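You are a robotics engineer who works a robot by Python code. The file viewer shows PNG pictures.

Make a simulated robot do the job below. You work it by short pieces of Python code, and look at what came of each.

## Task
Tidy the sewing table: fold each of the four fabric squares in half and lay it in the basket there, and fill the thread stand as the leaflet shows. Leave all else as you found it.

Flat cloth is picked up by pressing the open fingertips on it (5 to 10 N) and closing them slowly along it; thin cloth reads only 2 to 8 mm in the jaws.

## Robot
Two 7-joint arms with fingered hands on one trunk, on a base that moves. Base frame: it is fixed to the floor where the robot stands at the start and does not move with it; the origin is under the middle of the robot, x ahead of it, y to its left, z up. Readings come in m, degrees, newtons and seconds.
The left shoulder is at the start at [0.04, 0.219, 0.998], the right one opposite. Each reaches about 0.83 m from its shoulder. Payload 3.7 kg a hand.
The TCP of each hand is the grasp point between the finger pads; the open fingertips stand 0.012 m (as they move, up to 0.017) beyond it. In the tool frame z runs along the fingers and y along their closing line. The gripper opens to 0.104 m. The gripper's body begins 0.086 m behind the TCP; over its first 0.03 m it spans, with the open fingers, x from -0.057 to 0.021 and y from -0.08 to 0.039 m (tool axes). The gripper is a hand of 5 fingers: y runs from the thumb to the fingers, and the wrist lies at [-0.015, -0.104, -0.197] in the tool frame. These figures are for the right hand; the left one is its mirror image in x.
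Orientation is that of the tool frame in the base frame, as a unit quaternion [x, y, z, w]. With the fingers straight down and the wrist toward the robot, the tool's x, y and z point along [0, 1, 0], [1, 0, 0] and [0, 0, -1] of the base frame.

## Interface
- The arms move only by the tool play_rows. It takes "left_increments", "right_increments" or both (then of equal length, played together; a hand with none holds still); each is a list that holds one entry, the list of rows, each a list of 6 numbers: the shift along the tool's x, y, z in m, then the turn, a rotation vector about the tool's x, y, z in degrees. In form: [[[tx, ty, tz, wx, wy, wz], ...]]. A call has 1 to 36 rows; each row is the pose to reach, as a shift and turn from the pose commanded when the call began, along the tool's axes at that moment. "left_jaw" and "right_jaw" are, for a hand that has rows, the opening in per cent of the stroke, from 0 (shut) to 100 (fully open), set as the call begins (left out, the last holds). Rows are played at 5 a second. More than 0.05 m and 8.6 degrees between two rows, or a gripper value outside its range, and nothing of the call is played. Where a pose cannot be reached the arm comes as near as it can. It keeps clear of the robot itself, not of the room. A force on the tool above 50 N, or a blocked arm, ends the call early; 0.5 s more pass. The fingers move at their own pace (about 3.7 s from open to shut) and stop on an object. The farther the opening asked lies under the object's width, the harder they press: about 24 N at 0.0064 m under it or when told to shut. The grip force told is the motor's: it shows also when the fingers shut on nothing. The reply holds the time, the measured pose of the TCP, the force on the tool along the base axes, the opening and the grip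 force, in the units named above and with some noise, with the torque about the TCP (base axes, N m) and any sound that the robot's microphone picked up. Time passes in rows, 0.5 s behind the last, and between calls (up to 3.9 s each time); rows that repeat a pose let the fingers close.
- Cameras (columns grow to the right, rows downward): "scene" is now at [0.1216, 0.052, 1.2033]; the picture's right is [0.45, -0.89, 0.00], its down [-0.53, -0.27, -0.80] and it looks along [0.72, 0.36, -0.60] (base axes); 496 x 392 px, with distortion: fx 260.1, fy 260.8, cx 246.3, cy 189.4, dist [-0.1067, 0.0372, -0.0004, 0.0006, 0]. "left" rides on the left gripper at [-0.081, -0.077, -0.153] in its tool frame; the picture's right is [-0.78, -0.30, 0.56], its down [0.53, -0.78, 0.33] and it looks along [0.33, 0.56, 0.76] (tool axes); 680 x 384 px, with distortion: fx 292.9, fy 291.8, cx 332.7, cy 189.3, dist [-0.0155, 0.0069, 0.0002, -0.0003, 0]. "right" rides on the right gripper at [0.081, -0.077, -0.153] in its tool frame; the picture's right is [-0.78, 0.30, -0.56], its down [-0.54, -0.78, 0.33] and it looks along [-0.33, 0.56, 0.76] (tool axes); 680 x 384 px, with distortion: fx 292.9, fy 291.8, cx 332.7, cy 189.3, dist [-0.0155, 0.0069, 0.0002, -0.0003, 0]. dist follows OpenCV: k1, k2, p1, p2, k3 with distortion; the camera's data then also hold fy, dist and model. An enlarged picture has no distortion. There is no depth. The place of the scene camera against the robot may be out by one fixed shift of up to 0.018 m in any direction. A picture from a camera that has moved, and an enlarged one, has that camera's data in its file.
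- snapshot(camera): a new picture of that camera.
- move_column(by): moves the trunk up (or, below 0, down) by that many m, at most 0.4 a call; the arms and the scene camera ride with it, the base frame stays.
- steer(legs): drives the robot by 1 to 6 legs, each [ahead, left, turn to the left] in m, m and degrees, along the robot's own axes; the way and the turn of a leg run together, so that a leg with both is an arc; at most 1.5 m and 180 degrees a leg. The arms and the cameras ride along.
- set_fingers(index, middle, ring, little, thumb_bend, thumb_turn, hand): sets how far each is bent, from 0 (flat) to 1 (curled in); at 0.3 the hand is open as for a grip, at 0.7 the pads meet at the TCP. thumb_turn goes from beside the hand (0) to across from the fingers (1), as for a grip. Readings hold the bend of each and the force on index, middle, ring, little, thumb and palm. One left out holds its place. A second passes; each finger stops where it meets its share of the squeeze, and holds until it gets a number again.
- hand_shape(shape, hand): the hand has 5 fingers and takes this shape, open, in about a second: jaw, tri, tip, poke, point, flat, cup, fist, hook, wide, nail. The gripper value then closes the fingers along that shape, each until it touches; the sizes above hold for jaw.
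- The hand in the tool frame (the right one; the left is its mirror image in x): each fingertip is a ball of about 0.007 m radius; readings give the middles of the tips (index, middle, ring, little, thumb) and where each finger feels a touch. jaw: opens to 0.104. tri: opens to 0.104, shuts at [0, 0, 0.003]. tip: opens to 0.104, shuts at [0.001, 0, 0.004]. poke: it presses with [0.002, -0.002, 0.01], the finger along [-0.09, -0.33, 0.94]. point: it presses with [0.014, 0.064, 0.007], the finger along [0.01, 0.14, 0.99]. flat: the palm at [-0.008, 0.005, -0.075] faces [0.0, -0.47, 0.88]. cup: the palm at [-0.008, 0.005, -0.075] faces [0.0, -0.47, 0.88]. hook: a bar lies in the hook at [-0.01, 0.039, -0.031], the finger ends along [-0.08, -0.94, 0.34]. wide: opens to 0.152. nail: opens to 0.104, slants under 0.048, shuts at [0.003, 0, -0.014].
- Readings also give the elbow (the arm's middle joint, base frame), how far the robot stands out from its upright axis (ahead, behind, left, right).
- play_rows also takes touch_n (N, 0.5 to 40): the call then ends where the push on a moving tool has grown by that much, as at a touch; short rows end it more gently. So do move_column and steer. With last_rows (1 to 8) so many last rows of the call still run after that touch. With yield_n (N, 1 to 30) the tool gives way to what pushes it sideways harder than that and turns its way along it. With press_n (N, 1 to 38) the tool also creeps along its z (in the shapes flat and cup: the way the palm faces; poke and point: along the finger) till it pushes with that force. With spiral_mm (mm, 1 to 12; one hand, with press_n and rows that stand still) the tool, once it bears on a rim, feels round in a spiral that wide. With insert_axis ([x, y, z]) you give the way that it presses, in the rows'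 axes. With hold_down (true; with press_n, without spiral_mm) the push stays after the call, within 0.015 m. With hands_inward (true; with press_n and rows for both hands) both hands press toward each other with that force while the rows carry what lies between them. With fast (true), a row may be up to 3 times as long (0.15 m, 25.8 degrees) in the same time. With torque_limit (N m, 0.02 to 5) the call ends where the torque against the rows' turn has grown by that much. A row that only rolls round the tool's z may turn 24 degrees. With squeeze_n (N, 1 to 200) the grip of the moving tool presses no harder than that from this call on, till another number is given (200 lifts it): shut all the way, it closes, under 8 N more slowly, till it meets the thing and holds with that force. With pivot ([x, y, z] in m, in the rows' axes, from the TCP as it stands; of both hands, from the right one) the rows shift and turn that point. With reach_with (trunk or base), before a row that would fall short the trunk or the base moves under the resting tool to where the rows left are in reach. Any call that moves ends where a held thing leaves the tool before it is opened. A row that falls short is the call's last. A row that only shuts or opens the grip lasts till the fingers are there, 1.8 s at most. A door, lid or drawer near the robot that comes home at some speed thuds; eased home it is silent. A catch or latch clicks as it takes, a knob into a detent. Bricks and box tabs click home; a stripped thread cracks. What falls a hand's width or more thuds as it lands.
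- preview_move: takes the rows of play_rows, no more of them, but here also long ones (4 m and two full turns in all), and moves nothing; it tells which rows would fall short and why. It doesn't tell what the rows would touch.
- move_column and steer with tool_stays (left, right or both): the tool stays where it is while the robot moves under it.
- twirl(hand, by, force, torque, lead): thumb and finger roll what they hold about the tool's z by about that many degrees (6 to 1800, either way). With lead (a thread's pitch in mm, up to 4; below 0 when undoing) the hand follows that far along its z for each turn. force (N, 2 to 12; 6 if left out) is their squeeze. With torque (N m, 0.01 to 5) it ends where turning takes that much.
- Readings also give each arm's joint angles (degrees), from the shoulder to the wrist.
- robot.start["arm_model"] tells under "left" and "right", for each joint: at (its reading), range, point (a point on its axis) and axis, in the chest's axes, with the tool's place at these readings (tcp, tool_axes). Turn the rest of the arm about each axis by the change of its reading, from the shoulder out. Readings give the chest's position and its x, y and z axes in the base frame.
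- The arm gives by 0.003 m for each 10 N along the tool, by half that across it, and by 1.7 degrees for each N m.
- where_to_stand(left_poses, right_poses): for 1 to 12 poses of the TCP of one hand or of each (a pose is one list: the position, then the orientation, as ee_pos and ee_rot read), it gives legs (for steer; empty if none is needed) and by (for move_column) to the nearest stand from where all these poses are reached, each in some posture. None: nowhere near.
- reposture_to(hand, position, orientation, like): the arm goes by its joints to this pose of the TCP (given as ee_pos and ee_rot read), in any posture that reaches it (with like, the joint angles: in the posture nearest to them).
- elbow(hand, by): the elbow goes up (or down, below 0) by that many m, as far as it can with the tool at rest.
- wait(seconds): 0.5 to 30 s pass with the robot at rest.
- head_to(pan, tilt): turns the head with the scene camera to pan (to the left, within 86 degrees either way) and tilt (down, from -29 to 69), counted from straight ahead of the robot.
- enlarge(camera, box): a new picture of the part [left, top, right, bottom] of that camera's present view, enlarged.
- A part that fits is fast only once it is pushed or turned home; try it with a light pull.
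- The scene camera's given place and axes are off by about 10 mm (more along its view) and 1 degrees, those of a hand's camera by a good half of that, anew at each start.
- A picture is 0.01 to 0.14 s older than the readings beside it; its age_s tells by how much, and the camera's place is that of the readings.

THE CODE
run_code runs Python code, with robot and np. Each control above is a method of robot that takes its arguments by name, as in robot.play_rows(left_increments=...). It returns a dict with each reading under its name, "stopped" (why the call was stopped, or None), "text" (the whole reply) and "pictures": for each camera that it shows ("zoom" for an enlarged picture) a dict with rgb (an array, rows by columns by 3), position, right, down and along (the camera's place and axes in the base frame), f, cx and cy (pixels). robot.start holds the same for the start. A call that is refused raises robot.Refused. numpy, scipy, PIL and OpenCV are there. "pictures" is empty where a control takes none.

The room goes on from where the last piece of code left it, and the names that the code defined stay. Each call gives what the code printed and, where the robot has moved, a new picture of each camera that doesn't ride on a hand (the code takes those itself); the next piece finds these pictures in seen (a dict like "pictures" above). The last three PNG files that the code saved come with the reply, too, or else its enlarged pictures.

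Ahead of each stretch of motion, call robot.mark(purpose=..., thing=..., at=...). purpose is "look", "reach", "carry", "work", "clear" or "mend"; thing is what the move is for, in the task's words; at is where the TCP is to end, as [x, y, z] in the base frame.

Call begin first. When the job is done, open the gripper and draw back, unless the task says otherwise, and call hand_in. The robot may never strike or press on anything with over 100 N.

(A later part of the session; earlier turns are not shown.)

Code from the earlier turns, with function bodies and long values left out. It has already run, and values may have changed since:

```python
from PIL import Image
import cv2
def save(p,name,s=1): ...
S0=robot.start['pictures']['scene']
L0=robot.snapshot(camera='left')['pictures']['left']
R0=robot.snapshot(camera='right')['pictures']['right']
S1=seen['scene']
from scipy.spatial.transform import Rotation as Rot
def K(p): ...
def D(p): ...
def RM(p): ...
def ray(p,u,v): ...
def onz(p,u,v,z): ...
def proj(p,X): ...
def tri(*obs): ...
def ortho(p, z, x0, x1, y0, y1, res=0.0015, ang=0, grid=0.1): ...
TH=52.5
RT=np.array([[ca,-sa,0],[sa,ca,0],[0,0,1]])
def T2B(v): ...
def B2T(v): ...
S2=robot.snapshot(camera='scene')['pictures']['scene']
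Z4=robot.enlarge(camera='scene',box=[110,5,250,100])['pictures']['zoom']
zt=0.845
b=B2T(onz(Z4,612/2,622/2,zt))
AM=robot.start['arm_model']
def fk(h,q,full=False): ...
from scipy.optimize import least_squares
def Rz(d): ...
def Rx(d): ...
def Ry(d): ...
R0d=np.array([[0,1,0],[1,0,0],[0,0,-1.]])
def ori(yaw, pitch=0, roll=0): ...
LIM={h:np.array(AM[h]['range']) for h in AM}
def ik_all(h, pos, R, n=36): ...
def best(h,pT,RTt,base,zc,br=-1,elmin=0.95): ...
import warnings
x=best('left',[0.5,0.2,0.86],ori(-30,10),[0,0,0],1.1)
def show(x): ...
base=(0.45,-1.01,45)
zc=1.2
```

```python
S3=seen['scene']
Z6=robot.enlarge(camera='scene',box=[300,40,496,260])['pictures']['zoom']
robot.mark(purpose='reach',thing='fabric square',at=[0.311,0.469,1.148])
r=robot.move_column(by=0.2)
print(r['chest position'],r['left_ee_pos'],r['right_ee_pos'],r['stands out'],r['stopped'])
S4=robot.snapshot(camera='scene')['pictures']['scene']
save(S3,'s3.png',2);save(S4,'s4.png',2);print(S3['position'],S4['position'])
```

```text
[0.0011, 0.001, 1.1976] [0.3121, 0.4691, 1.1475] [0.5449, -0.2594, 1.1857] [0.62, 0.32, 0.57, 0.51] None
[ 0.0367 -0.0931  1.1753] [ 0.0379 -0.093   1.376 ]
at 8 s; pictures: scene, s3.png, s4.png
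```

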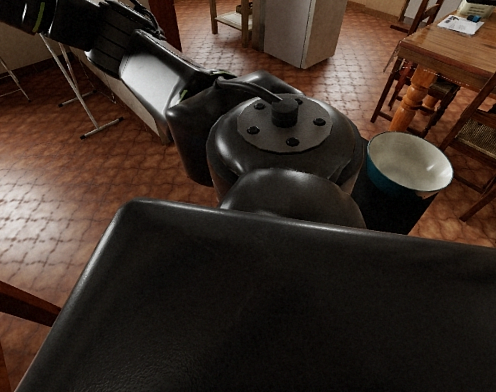

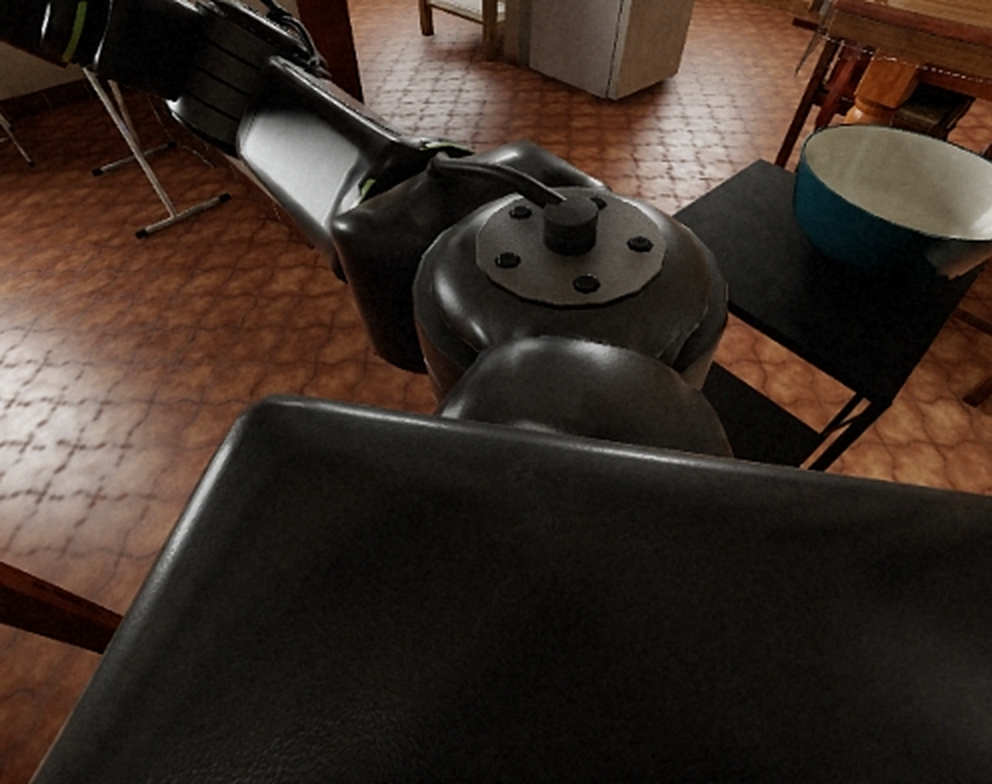

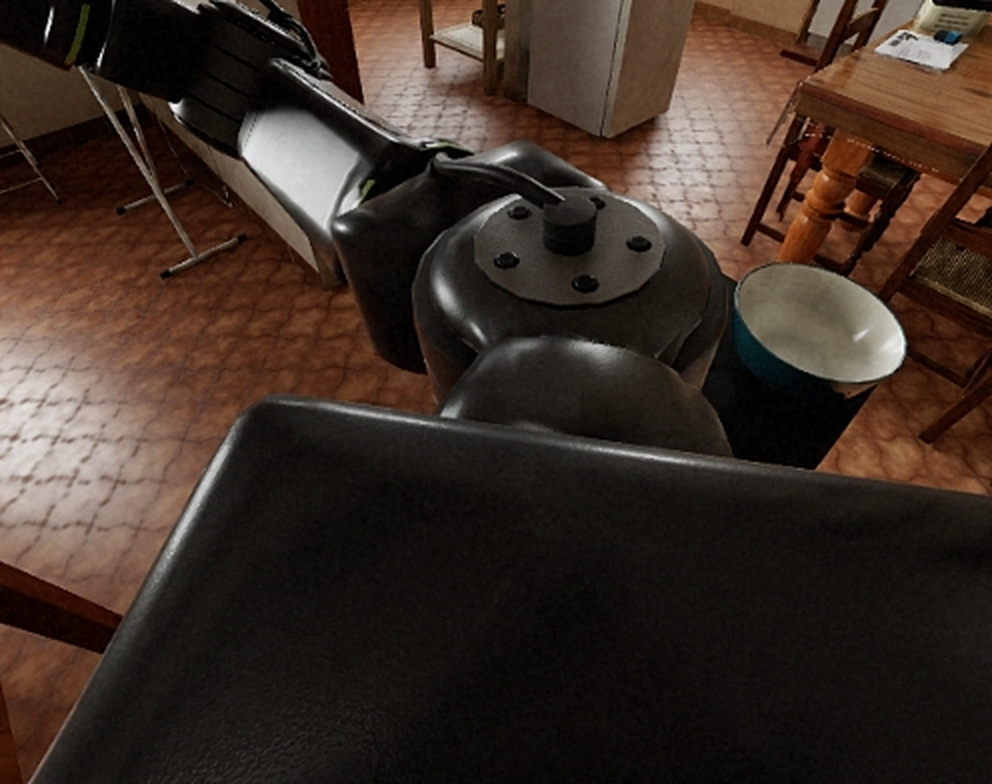

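```python
X,e=tri((S3,948/2,277/2),(S4,848/2,398/2));print(X,B2T(X),e)
X,e=tri((S3,795/2,185/2),(S4,735/2,305/2));print('bowl rim',X,B2T(X),e)
for z in (0.72,0.76,0.8,0.84):
    print(z,[B2T(onz(S3,u/2,v/2,z))[:2] for u,v in [(760,160),(672,215),(728,302),(884,402),(985,265)]], B2T(onz(S4,815/2,468/2,z))[:2])
print('fridge',B2T(onz(S4,605/2,138/2,0)),'dining leg',B2T(onz(S4,790/2,265/2,0)),'chair',B2T(onz(S4,925/2,440/2,0)))
Z7=robot.enlarge(camera='scene',box=[340,110,480,250])['pictures']['zoom']
def gam(p,name,g=0.5,s=2):
    im=(255*(p['rgb']/255.)**g).astype('uint8');Image.fromarray(im).resize((int(im.shape[1]*s),int(im.shape[0]*s)),Image.LANCZOS).save(name)
gam(Z6,'z6.png');gam(Z7,'z7.png')
```

```text
[-0.3476 -0.5447  0.854 ] [-0.6437 -0.0559  0.854 ] [0.0023, 0.0023]
bowl rim [-0.2228 -0.6976  0.848 ] [-0.6891 -0.2479  0.848 ] [0.0016, 0.0016]
0.72 [array([-0.9663, -0.3896]), array([-0.7031, -0.396 ]), array([-0.5991, -0.2356]), array([-0.5948, -0.0252]), array([-0.9639, -0.0173])] [-0.6331 -0.0238]
0.76 [array([-0.886 , -0.3629]), array([-0.6459, -0.3687]), array([-0.5509, -0.2225]), array([-0.547 , -0.0305]), array([-0.8838, -0.0234])] [-0.5976 -0.0276]
0.8 [array([-0.8056, -0.3362]), array([-0.5886, -0.3415]), array([-0.5028, -0.2093]), array([-0.4993, -0.0358]), array([-0.8036, -0.0294])] [-0.5621 -0.0314]
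0.84 [array([-0.7252, -0.3095]), array([-0.5314, -0.3142]), array([-0.4547, -0.1961]), array([-0.4516, -0.0411]), array([-0.7235, -0.0354])] [-0.5266 -0.0353]
fridge [-2.3514 -1.6908  0.    ] dining leg [-2.1147 -0.4784  0.    ] chair [-1.6445  0.258   0.    ]
at 8 s; pictures: z6.png, z7.png
```

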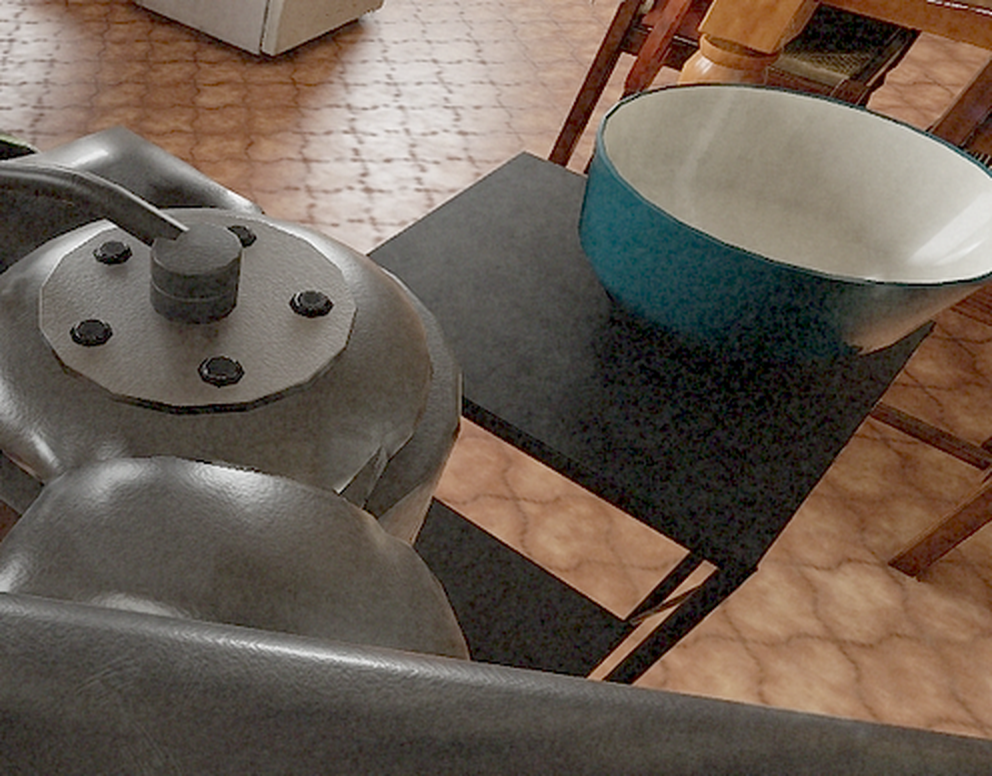

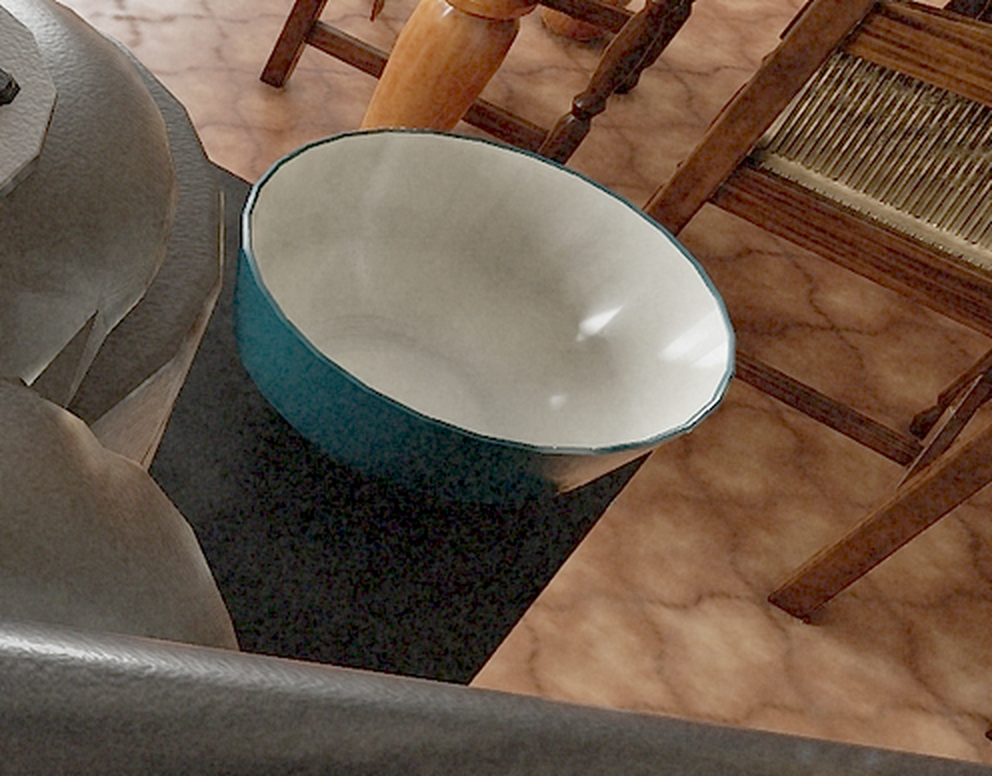

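```python
from scipy.interpolate import PchipInterpolator
from scipy.spatial.transform import Slerp
ST={'r':r}
def upd(r):
    if 'left_ee_pos' in r: ST['r']=r
    return r
def pose(h,r=None):
    r=r or ST['r']; return B2T(r[h+'_ee_pos']),RT.T@Rot.from_quat(r[h+'_ee_rot']).as_matrix()
def basep(r=None):
    r=r or ST['r'];x,y,t=r['robot x, y, heading'];p=B2T([x,y,0]);return np.array([p[0],p[1],t-TH])
def rep(r=None,hs=('left','right')):
    r=r or ST['r']
    print('t',r['t'],'stopped',r['stopped'],'base',basep(r),'chest',r['chest position'][2])
    for h in hs:
        p,R=pose(h,r); print(' ',h,p,'zax',R[:,2].round(3),'yaw %.1f'%np.degrees(np.arctan2(-R[0,0],R[1,0])),'F',B2T(r[h+'_wrist_force']).round(1),'w',r[h+'_width'],'ff',r[h+'_finger forces'],'q',np.round(r[h+'_joint angles']).astype(int))
def curve(p0,R0,wps,N=200):
    P=[np.array(p0,float)];Rs=[R0]
    for w in wps:
        P.append(np.array(w[0],float));Rs.append(Rs[-1] if len(w)<2 or w[1] is None else w[1])
    return np.array(P),Rot.from_matrix(np.array(Rs))
def mkrows(plans,v=0.04,w=7.0,n=None,ease=True,hold=0,start=None):
    # plans: {hand:[(pos,R),...]} table frame, same number of waypoints
    C={h:curve(*(start[h] if start else pose(h)),plans[h]) for h in plans}
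    seg=np.max([np.maximum(np.linalg.norm(np.diff(P,axis=0),axis=1)/v,np.degrees((Rs[:-1].inv()*Rs[1:]).magnitude())/w) for P,Rs in C.values()],axis=0)
    seg=np.maximum(seg,0.05);t=np.r_[0,np.cumsum(seg)]
    nn=n or max(1,int(np.ceil(t[-1]*1.0+(2 if ease and t[-1]>1.5 else 0))))
    while True:
        if ease and nn>3:
            k=min(2.5,nn/2);x=np.arange(nn)+0.5;sp=np.minimum(1,np.minimum(x,nn-x)/k);s=np.cumsum(sp)/sp.sum()*t[-1]
        else: s=np.linspace(0,t[-1],nn+1)[1:]
        s=np.clip(s,0,t[-1]);out={};ok=True
        for h,(P,Rs) in C.items():
            p=PchipInterpolator(t,P)(s);R=Slerp(t,Rs)(s);R0=Rs[0]
            rows=np.c_[R0.inv().apply(p-P[0]),(R0.inv()*R).as_rotvec(degrees=True)]
            dp=np.linalg.norm(np.diff(np.r_[[P[0]],p],axis=0),axis=1).max();RR=Rot.concatenate([R0,R]);dr=np.degrees((RR[:-1].inv()*RR[1:]).magnitude()).max()
            if dp>0.049 or dr>8.4: ok=False
            rows=rows.round(5).tolist();out[h+'_increments']=[rows+[rows[-1]]*hold]
        if ok: return out
        nn+=1
def go(plans,v=0.04,w=7.0,n=None,ease=True,hold=0,start=None,quiet=False,**kw):
    a=mkrows(plans,v,w,n,ease,hold,start)
    r=upd(robot.play_rows(**a,**kw))
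    if not quiet: rep(r,tuple(plans)); extra(r)
    return r
def extra(r):
    for ln in r['text'].split('\n'):
        if not ln.startswith(('left_','right_','t:','trunk travel','robot x','stands out','chest ','head pan')): print('   >',ln)
def prev(plans,start=None,**k):
    print(robot.preview_move(**mkrows(plans,start=start,**k))['text'])
def mark(purpose,thing,at): robot.mark(purpose=purpose,thing=thing,at=T2B(at).round(3).tolist())
def quatB(R): return Rot.from_matrix(RT@R).as_quat().tolist()
def legs(pts):
    # straight-ish legs through table-frame base poses (a,l,heading); arc model for legs with a turn
    b=basep();out=[]
    for q in pts:
        d=Rz(b[2]).T[:2,:2]@(np.array(q[:2])-b[:2]);dt=q[2]-b[2];th=np.radians(dt)
        if abs(th)>1e-3:
            M=np.array([[np.sin(th),-(1-np.cos(th))],[1-np.cos(th),np.sin(th)]])/th;d=np.linalg.solve(M,d)
        out.append([round(float(d[0]),4),round(float(d[1]),4),round(float(dt),2)]);b=np.array(q,float)
    return out
def snap(c): return robot.snapshot(camera=c)['pictures'][c]
def zoom(c,box): return robot.enlarge(camera=c,box=[int(x) for x in box])['pictures']['zoom']
rep()
b=basep()
def R2T(p,b=None):
    b=basep() if b is None else b; return Rz(b[2])@np.array(p,float)+np.array([b[0],b[1],0])
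hl=(R2T([0.44,0.04,1.09]),ori(b[2]-135));hr=(R2T([0.57,-0.17,1.09]),ori(b[2]+45))
print(hl[0],hr[0])
print(show(best('left',*hl,b,1.2)),show(best('right',*hr,b,1.2)))
prev({'left':[hl]})
prev({'right':[hr]})
```

```text
t 8.1 stopped None base [ -0.0026  -0.0021 -52.2   ] chest 1.1976
  left [0.5622 0.038  1.1475] zax [ 0.005 -0.009 -1.   ] yaw -52.7 F [ 0.3  0.4 -0.1] w 0.1036 ff [0.1, 0.0, 0.0, 0.1, 0.1, 0.0] q [ 64 118 -44 119 107 -66   8]
  right [ 0.1259 -0.5902  1.1857] zax [ 0.001 -0.004 -1.   ] yaw -52.7 F [0.2 0.  0.4] w 0.1036 ff [0.0, 0.0, 0.0, 0.0, 0.0, 0.1] q [  86   45  -48   95 -118  102 -144]
[ 0.2987 -0.3252  1.09  ] [ 0.2125 -0.5567  1.09  ]
26 [101  23 -92  76 136 -89 -81] 54 [103  45 -93  85 101 -60  -5]
every row is in reach
left fingertips at the last pose, as now bent (base frame): [[0.394, 0.001, 1.088], [0.406, -0.011, 1.087], [0.417, -0.024, 1.091], [0.43, -0.032, 1.11], [0.481, 0.08, 1.089]]
right hand would fall short: row 7, 8, 9 (row 7: joint 7 at its end (1 is at the shoulder); short by 0.015 m and 5.0 degrees; another posture of the arm reaches the last pose; with reach_with the robot looks for a place from which the rows are in reach)
right fingertips at the last pose, as now bent (base frame): [[0.607, -0.125, 1.089], [0.619, -0.136, 1.088], [0.631, -0.148, 1.092], [0.641, -0.16, 1.111], [0.528, -0.213, 1.09]]
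at 8 s; pictures: scene
```

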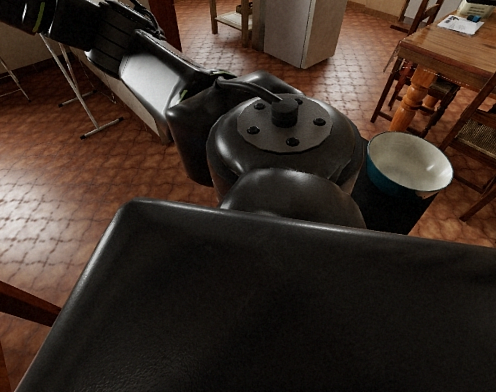

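```python
mark('reach','red checked fabric square',[0.49,0.33,1.09])
r=upd(robot.reposture_to(hand='right',position=T2B(hr[0]).tolist(),orientation=quatB(hr[1]),like=[95,45,-88,85,95,-60,-3]));rep(r,('right',));extra(r)
r=go({'left':[hl],'right':[hr]},left_jaw=58,right_jaw=58)
print(r['left_fingertips'],r['right_fingertips'],r['stands out'],r['left_elbow'],r['right_elbow'])
r=upd(robot.head_to(pan=0,tilt=50))
```

```text
t 14.5 stopped None base [ -0.0026  -0.0021 -52.2   ] chest 1.1963
  right [ 0.2146 -0.5572  1.0894] zax [ 0.002  0.001 -1.   ] yaw -7.1 F [0.2 0.2 0.5] w 0.104 ff [0.0, 0.0, 0.0, 0.1, 0.0, 0.0] q [ 95  44 -81  85  96 -66  -5]
t 20.1 stopped None base [ -0.0026  -0.0021 -52.2   ] chest 1.1976
  left [ 0.2976 -0.3257  1.0911] zax [ 0.003  0.003 -1.   ] yaw 173.2 F [ 0.3  0.3 -0.4] w 0.0596 ff [0.0, 0.0, 0.0, 0.1, 0.0, 0.1] q [  84   19  -61   77  115 -104  -68]
  right [ 0.2105 -0.5563  1.0903] zax [ 0.004  0.001 -1.   ] yaw -7.1 F [0.3 0.3 0.1] w 0.0616 ff [0.0, 0.0, 0.0, 0.0, 0.0, 0.0] q [ 95  45 -81  86  95 -66  -4]
   > left joints allow a turn about the tool's z of: [90.0, -260.0]
   > right joints allow a turn about the tool's z of: [170.0, -80.0]
[[-0.0067, 0.0372, 0.004], [0.0113, 0.0369, 0.0036], [0.0265, 0.0383, -0.0004], [0.042, 0.0397, -0.0119], [-0.0004, -0.0382, 0.0028]] [[0.0067, 0.037, 0.0041], [-0.0111, 0.0371, 0.0039], [-0.0269, 0.0383, -0.0001], [-0.0424, 0.0356, -0.0108], [0.0005, -0.0372, 0.0028]] [0.64, 0.32, 0.39, 0.5] [0.3441, 0.307, 1.1751] [0.2759, -0.43, 1.223]
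at 22 s; pictures: scene
```

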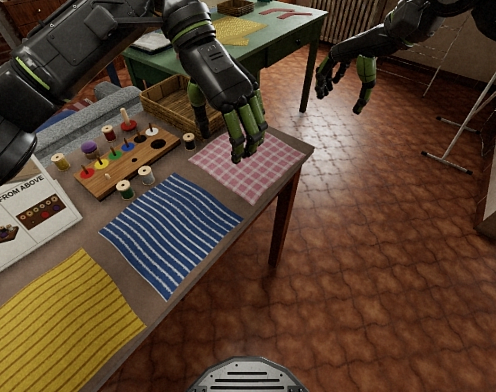

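```python
LOG={}
def grab(name,cams=('scene','left','right')):
    d={}
    for c in cams:
        rr=robot.snapshot(camera=c); d[c]=rr['pictures'][c]
    d['r']=ST['r'];LOG[name]=d;return d
g=grab('a0')
r=upd(robot.steer(legs=legs([(-0.01,0.03,45)])));rep();extra(r)
g=grab('a1')
save(g['scene'],'s.png',2);save(g['left'],'l.png',1.5);save(g['right'],'r.png',1.5)
```

```text
t 26.6 stopped None base [-0.0056  0.0304 45.    ] chest 1.1976
  left [0.2757 0.3704 1.0908] zax [-0.004  0.002 -1.   ] yaw -89.3 F [-0.3  0.1 -0.2] w 0.0596 ff [0.0, 0.1, 0.0, 0.0, 0.0, 0.2] q [  84   19  -61   77  115 -104  -68]
  right [0.5163 0.3144 1.0904] zax [-0.003  0.004 -1.   ] yaw 90.5 F [-0.5 -0.   0.3] w 0.0616 ff [0.1, 0.0, 0.1, 0.0, 0.1, 0.0] q [ 95  45 -81  86  95 -66  -4]
at 27 s; pictures: scene, s.png, l.png, r.png
```

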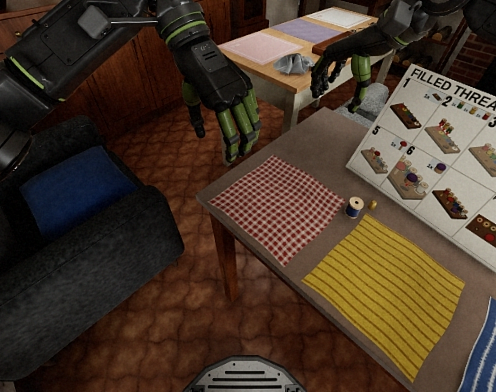

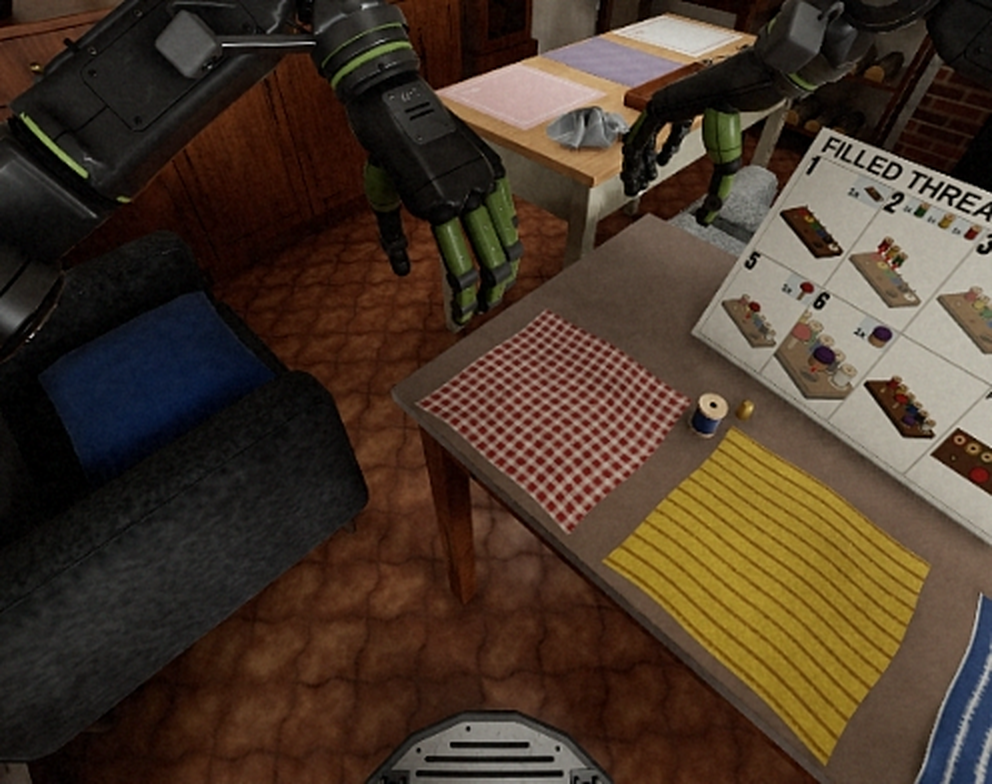

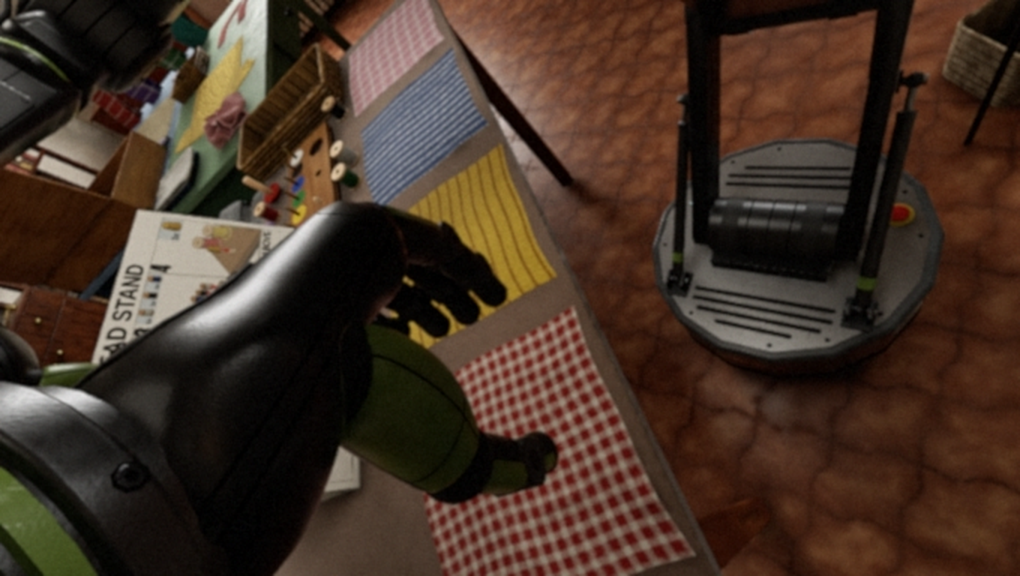

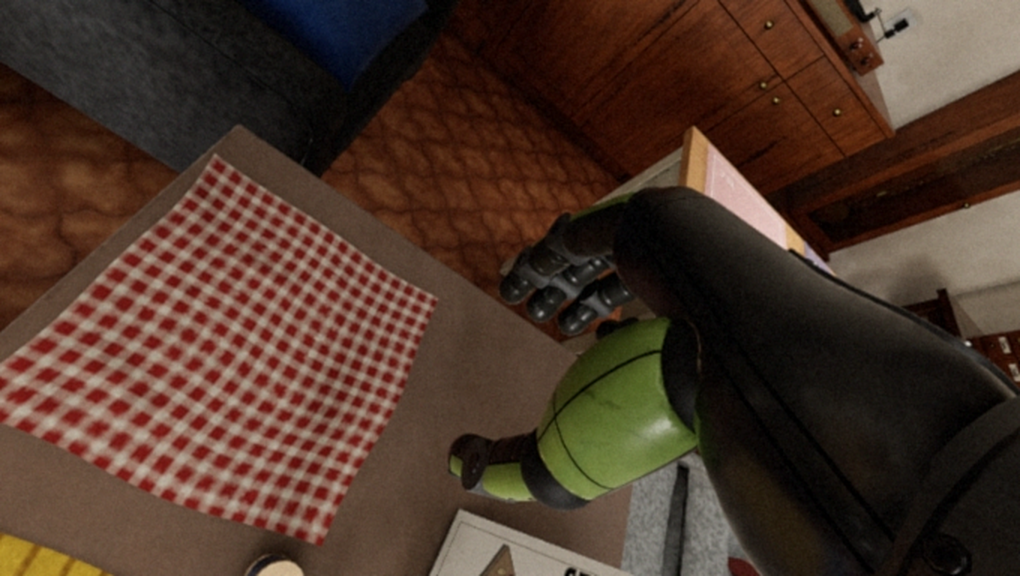

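```python
Za=zoom('scene',[345,55,496,200]);save(Za,'za.png',2)
V={'S0':S0,'S1':S1,'S2':S2,'L0':L0,'R0':R0}
for k in ('a0','a1'):
    for c in ('scene','left','right'): V[k+c[0]]=LOG[k][c]
VC={k:('s' if k[0]=='S' or k.endswith('s') else 'l' if k[0]=='L' or k.endswith('l') else 'r') for k in V}
OBS={}
def ob(v,s=1,**k):
    for n,uv in k.items(): OBS[(v,n)]=((uv[0]+0.5)/s-0.5,(uv[1]+0.5)/s-0.5)
ob('a1s',2,rNL=(415,402),rNR=(568,531),rFR=(690,402),rFL=(549,309),yNL=(605,561),yFL=(730,428),yFR=(931,568),yNR=(827,767),bFL=(982,592),tNL=(390,389))
ob('a1l',1.5,rNR=(574,306),rNL=(696,554),yNL=(556,277),yNR=(501,144),bNL=(487,122),bNR=(450,52),bFL=(385,207),pNL=(444,38),pFL=(356,116))
ob('a1r',1.5,rNL=(217,155),rFL=(438,298),rFR=(320,546),tNL=(239,124))
ob('S2',2,bFL=(107,347),bFR=(316,222),bNR=(490,316),bNL=(269,511),pFL=(353,198),pFR=(487,130),pNR=(641,190),pNL=(514,286),yFR=(59,381),yNR=(202,576),tNR=(660,177))
ob('S0',1,yFR=(162,217),yNR=(191,335),bFL=(184,208),bFR=(285,180),bNR=(362,254),bNL=(230,316),pFL=(305,174),pNL=(378,242),pNR=(461,208),tNR=(474,203))
ob('S1',1,yFR=(312,219),yFL=(196,206),yNR=(315,344),bFL=(336,218),bNL=(358,346),bFR=(457,228))
ob('L0',1.5,yFR=(659,227),bFL=(663,167))
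ob('R0',1.5,pNR=(374,183),tNR=(424,180))
ob('a0s',1,bFL=(99,232),bFR=(173,173),bNR=(242,222),bNL=(166,300),pFL=(187,161),pNL=(254,205),pNR=(306,154),tNR=(315,148),yFR=(81,249),yNR=(146,326))
def montage(keys,name,h=8,s=7,cols=9):
    W=(2*h+1)*s;rows=(len(keys)+cols-1)//cols;M=np.zeros((rows*(W+2),cols*(W+2),3),'uint8')
    for i,k in enumerate(keys):
        u,v=OBS[k];A=np.array([[1/s,0,u-(W-1)/2/s],[0,1/s,v-(W-1)/2/s]])
        c=cv2.warpAffine(V[k[0]]['rgb'],A,(W,W),flags=cv2.INTER_CUBIC|cv2.WARP_INVERSE_MAP)
        c=(255*(c/255.)**0.75).astype('uint8');m=W//2
        cv2.circle(c,(m,m),2,(0,255,0),-1);cv2.putText(c,k[0]+' '+k[1],(2,11),0,0.38,(255,255,255),1)
        y,x=divmod(i,cols);M[y*(W+2):y*(W+2)+W,x*(W+2):x*(W+2)+W]=c
    Image.fromarray(M).save(name)
montage(list(OBS),'m.png')
save(LOG['a0']['left'],'l.png',1.5)
```

```text
at 27 s; pictures: za.png, m.png, l.png
```

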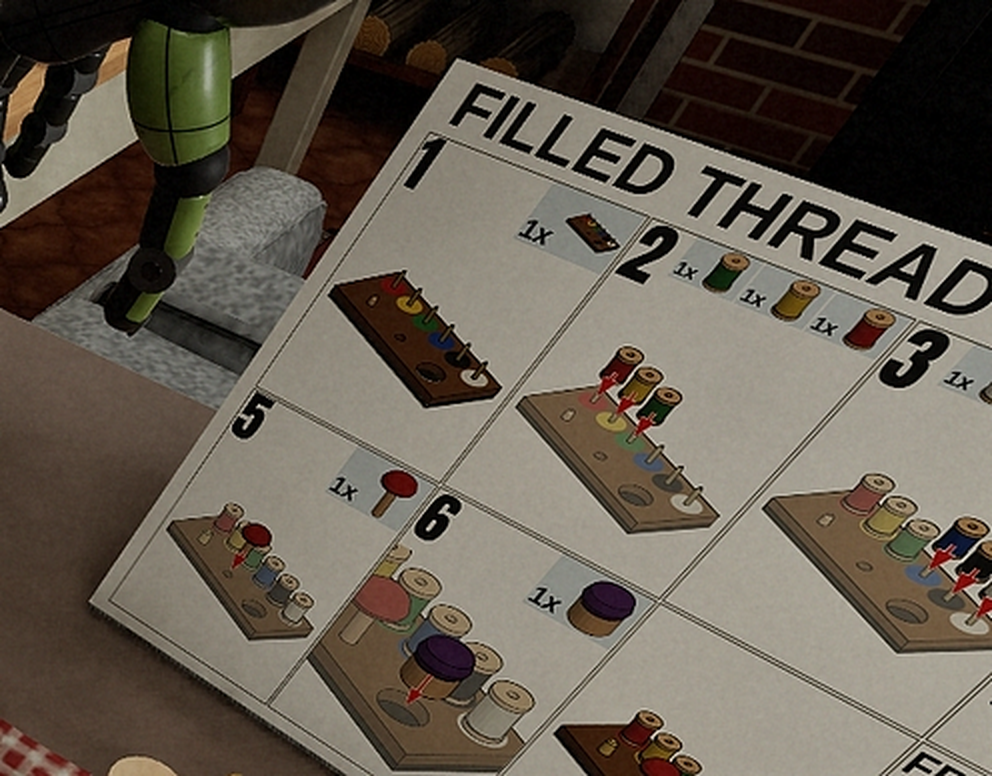

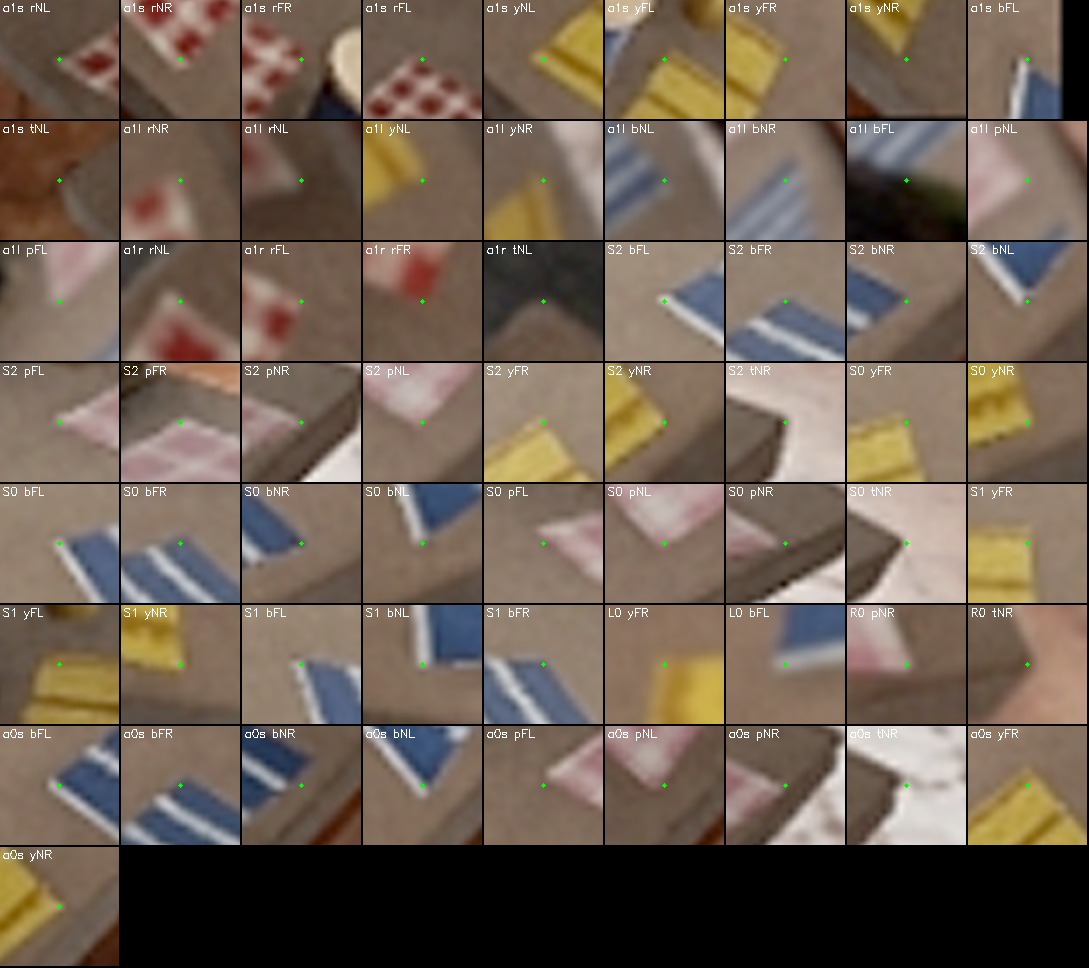

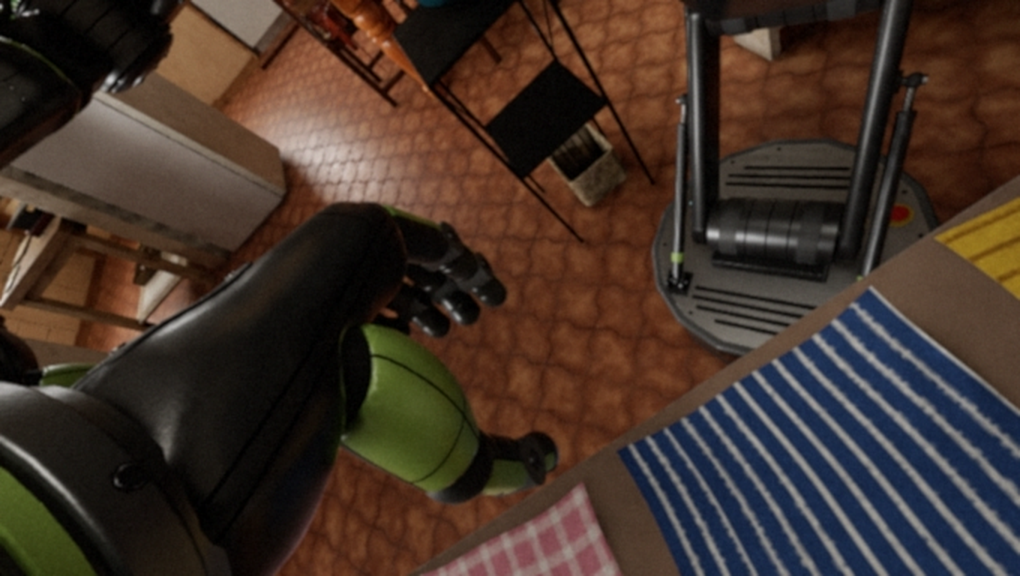

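```python
def adj(v,s=7,**k):
    for n,d in k.items(): u=OBS[(v,n)];OBS[(v,n)]=(u[0]+d[0]/s,u[1]+d[1]/s)
adj('a1s',rNL=(-3,0),rNR=(0,9),rFR=(4,0),rFL=(-2,-3),yNL=(-13,0),yFL=(0,-9),yFR=(0,-8),yNR=(-5,-5),bFL=(-4,-2))
adj('a1l',rNR=(0,-3),rNL=(0,7),yNL=(3,-5),yNR=(0,-10),bNL=(3,0),bNR=(8,-22),pNL=(0,-3),pFL=(-5,0))
adj('a1r',rNL=(-13,-12),rFL=(2,0),rFR=(8,3))
adj('S0',yFR=(0,-8),yNR=(3,2),bFL=(-5,-3),bFR=(0,-6),bNR=(2,1),bNL=(-3,0),pFL=(-6,-14),pNL=(-2,2),pNR=(-2,3))
adj('S1',yFR=(1,-14),yFL=(-15,-11),yNR=(2,5),bFL=(-8,-3),bNL=(-5,2),bFR=(-3,-3))
adj('L0',yFR=(-3,-5),bFL=(-12,6));adj('R0',pNR=(7,8))
adj('a0s',bFL=(-10,-1),bFR=(1,-6),bNR=(13,-25),bNL=(0,10),pFL=(2,-9),pNL=(-10,1),pNR=(-2,3),yFR=(2,-15),yNR=(3,1))
for k in list(OBS):
    if k[1][0]=='t' or k==('a1l','bFL'): del OBS[k]
ob('a0l',1.5,bNL=(872,286),bNR=(617,451),pNL=(584,483),yNR=(934,238))
def cor(p,e):
    q=dict(p);M=RM(p);q['position']=np.array(p['position'])+M.T@e[:3];M2=(M.T@Rot.from_rotvec(e[3:6]).as_matrix()).T
    q['right'],q['down'],q['along']=M2;return q
def bundle(verbose=True):
    names=sorted({k[1] for k in OBS});vs=sorted({k[0] for k in OBS})
    X0=[]
    for n in names:
        k=[k for k in OBS if k[1]==n][0];X0.append(onz(V[k[0]],*OBS[k],0.85))
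    def un(x): return {c:x[6*i:6*i+6] for i,c in enumerate('slr')},x[18],x[19:19+6*len(vs)].reshape(-1,6),x[19+6*len(vs):].reshape(-1,3)
    def f(x,sp=False):
        E,z,dv,X=un(x);res=[]
        for i,v in enumerate(vs):
            p=cor(cor(V[v],E[VC[v]]),dv[i]);ks=[k for k in OBS if k[0]==v]
            d=proj(p,[X[names.index(k[1])] for k in ks])-np.array([OBS[k] for k in ks]);res+=list(d.ravel()/0.5)
            if sp: print(v,np.abs(d).max().round(1),dv[i][:3]*1000,np.degrees(dv[i][3:]))
            res+=list(dv[i]/(np.array([.001]*3+[.001]*3) if VC[v]=='s' else np.array([.002]*3+[.004]*3)))
        res+=list(E['s']/np.array([.008,.008,.01,.012,.012,.012]))
        for c in 'lr': res+=list(E[c]/np.array([.004,.004,.005,.007,.007,.007]))
        for n,P in zip(names,X):
            if n[0] in 'rybp' and len(n)==3: res.append((P[2]-z)/0.001)
        return np.array(res)
    s=least_squares(f,np.r_[np.zeros(18),0.85,np.zeros(6*len(vs)),np.ravel(X0)],loss='soft_l1',x_scale=0.01)
    E,z,dv,X=un(s.x);f(s.x,verbose)
    for c in E: print(c,E[c][:3]*1000,np.degrees(E[c][3:]))
    print('z',z,'cost',s.cost);return E,z,{n:B2T(P) for n,P in zip(names,X)}
E,zc_,PT=bundle()
for n in PT: print(n,PT[n])
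def tips(h,r=None):
    r=r or ST['r'];return np.array(r[h+'_ee_pos'])+np.array(r[h+'_fingertips'])@Rot.from_quat(r[h+'_ee_rot']).as_matrix().T
def draw(p,X,s=2,col=(0,255,255),im=None,rad=3):
    if im is None: im=cv2.resize(p['rgb'],None,fx=s,fy=s,interpolation=cv2.INTER_CUBIC)
    for u,v in proj(p,X): cv2.circle(im,(int(round((u+.5)*s-.5)),int(round((v+.5)*s-.5))),rad,col,1)
    return im
Zb=zoom('scene',[180,50,380,180])
Image.fromarray(draw(cor(Zb,E['s']),np.r_[tips('left'),tips('right')])).save('s.png')
Image.fromarray(draw(cor(V['a1l'],E['l']),tips('left'),1.5)).save('l.png')
Image.fromarray(draw(cor(V['a1r'],E['r']),tips('right'),1.5)).save('r.png')
print('side table legs',[B2T(onz(cor(V['a0l'],E['l']),u/1.5,v/1.5,0)) for u,v in [(583,240),(653,183),(590,207),(778,60)]])
```

```text
L0 0.1 [-0.398   3.3399  0.5936] [-0.1742 -0.0472  0.0339]
R0 0.1 [0.7231 0.9607 0.3938] [-0.0852  0.069  -0.0075]
S0 0.4 [-0.0553  0.1761  0.6764] [-0.0081 -0.0071 -0.0032]
S1 0.3 [ 0.3454  0.3242 -0.1212] [-0.0133 -0.0015 -0.009 ]
S2 0.8 [-0.7565  0.1077 -0.4004] [ 0.0089 -0.0205 -0.0099]
a0l 0.8 [-1.8941 -2.6285  0.0685] [ 0.2903 -0.0905 -0.0248]
a0s 0.4 [-0.1814 -0.5832  0.146 ] [ 0.0136 -0.0016  0.0246]
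a1l 0.8 [ 1.1508  0.0298 -1.9379] [ 0.0436  0.2984 -0.0164]
a1r 0.2 [-1.0429 -0.5093 -0.2297] [ 0.0358 -0.092   0.0989]
a1s 0.5 [ 0.587   0.0112 -0.1242] [-0.0004  0.0335 -0.0013]
s [-0.2748  9.617  20.1793] [ 0.1017 -0.0611 -0.0877]
l [ -4.8323   0.6431 -13.6228] [ 0.3364  0.1707 -0.0232]
r [-1.0198  1.6001  1.0007] [-0.1447 -0.0599  0.3307]
z 0.830333882866814 cost 25.622695119539348
bFL [ 0.5501 -0.1288  0.8305]
bFR [ 0.5482 -0.3769  0.8304]
bNL [ 0.2964 -0.1253  0.8304]
bNR [ 0.2955 -0.3756  0.8298]
pFL [ 0.5529 -0.4368  0.8306]
pFR [ 0.5388 -0.6801  0.8303]
pNL [ 0.3025 -0.421   0.8302]
pNR [ 0.2872 -0.667   0.8304]
rFL [0.5499 0.4734 0.8305]
rFR [0.5503 0.2256 0.8302]
rNL [0.2975 0.4766 0.8305]
rNR [0.2999 0.2261 0.8301]
yFL [0.5529 0.17   0.8303]
yFR [ 0.5446 -0.0817  0.8304]
yNL [0.3025 0.1814 0.8302]
yNR [ 0.2923 -0.0698  0.8305]
side table legs [array([-0.4959, -0.335 ,  0.    ]), array([-0.494 , -0.0454, -0.    ]), array([-0.5861, -0.2461,  0.    ]), array([-0.5521,  0.4612,  0.    ])]
at 27 s; pictures: s.png, l.png, r.png
```

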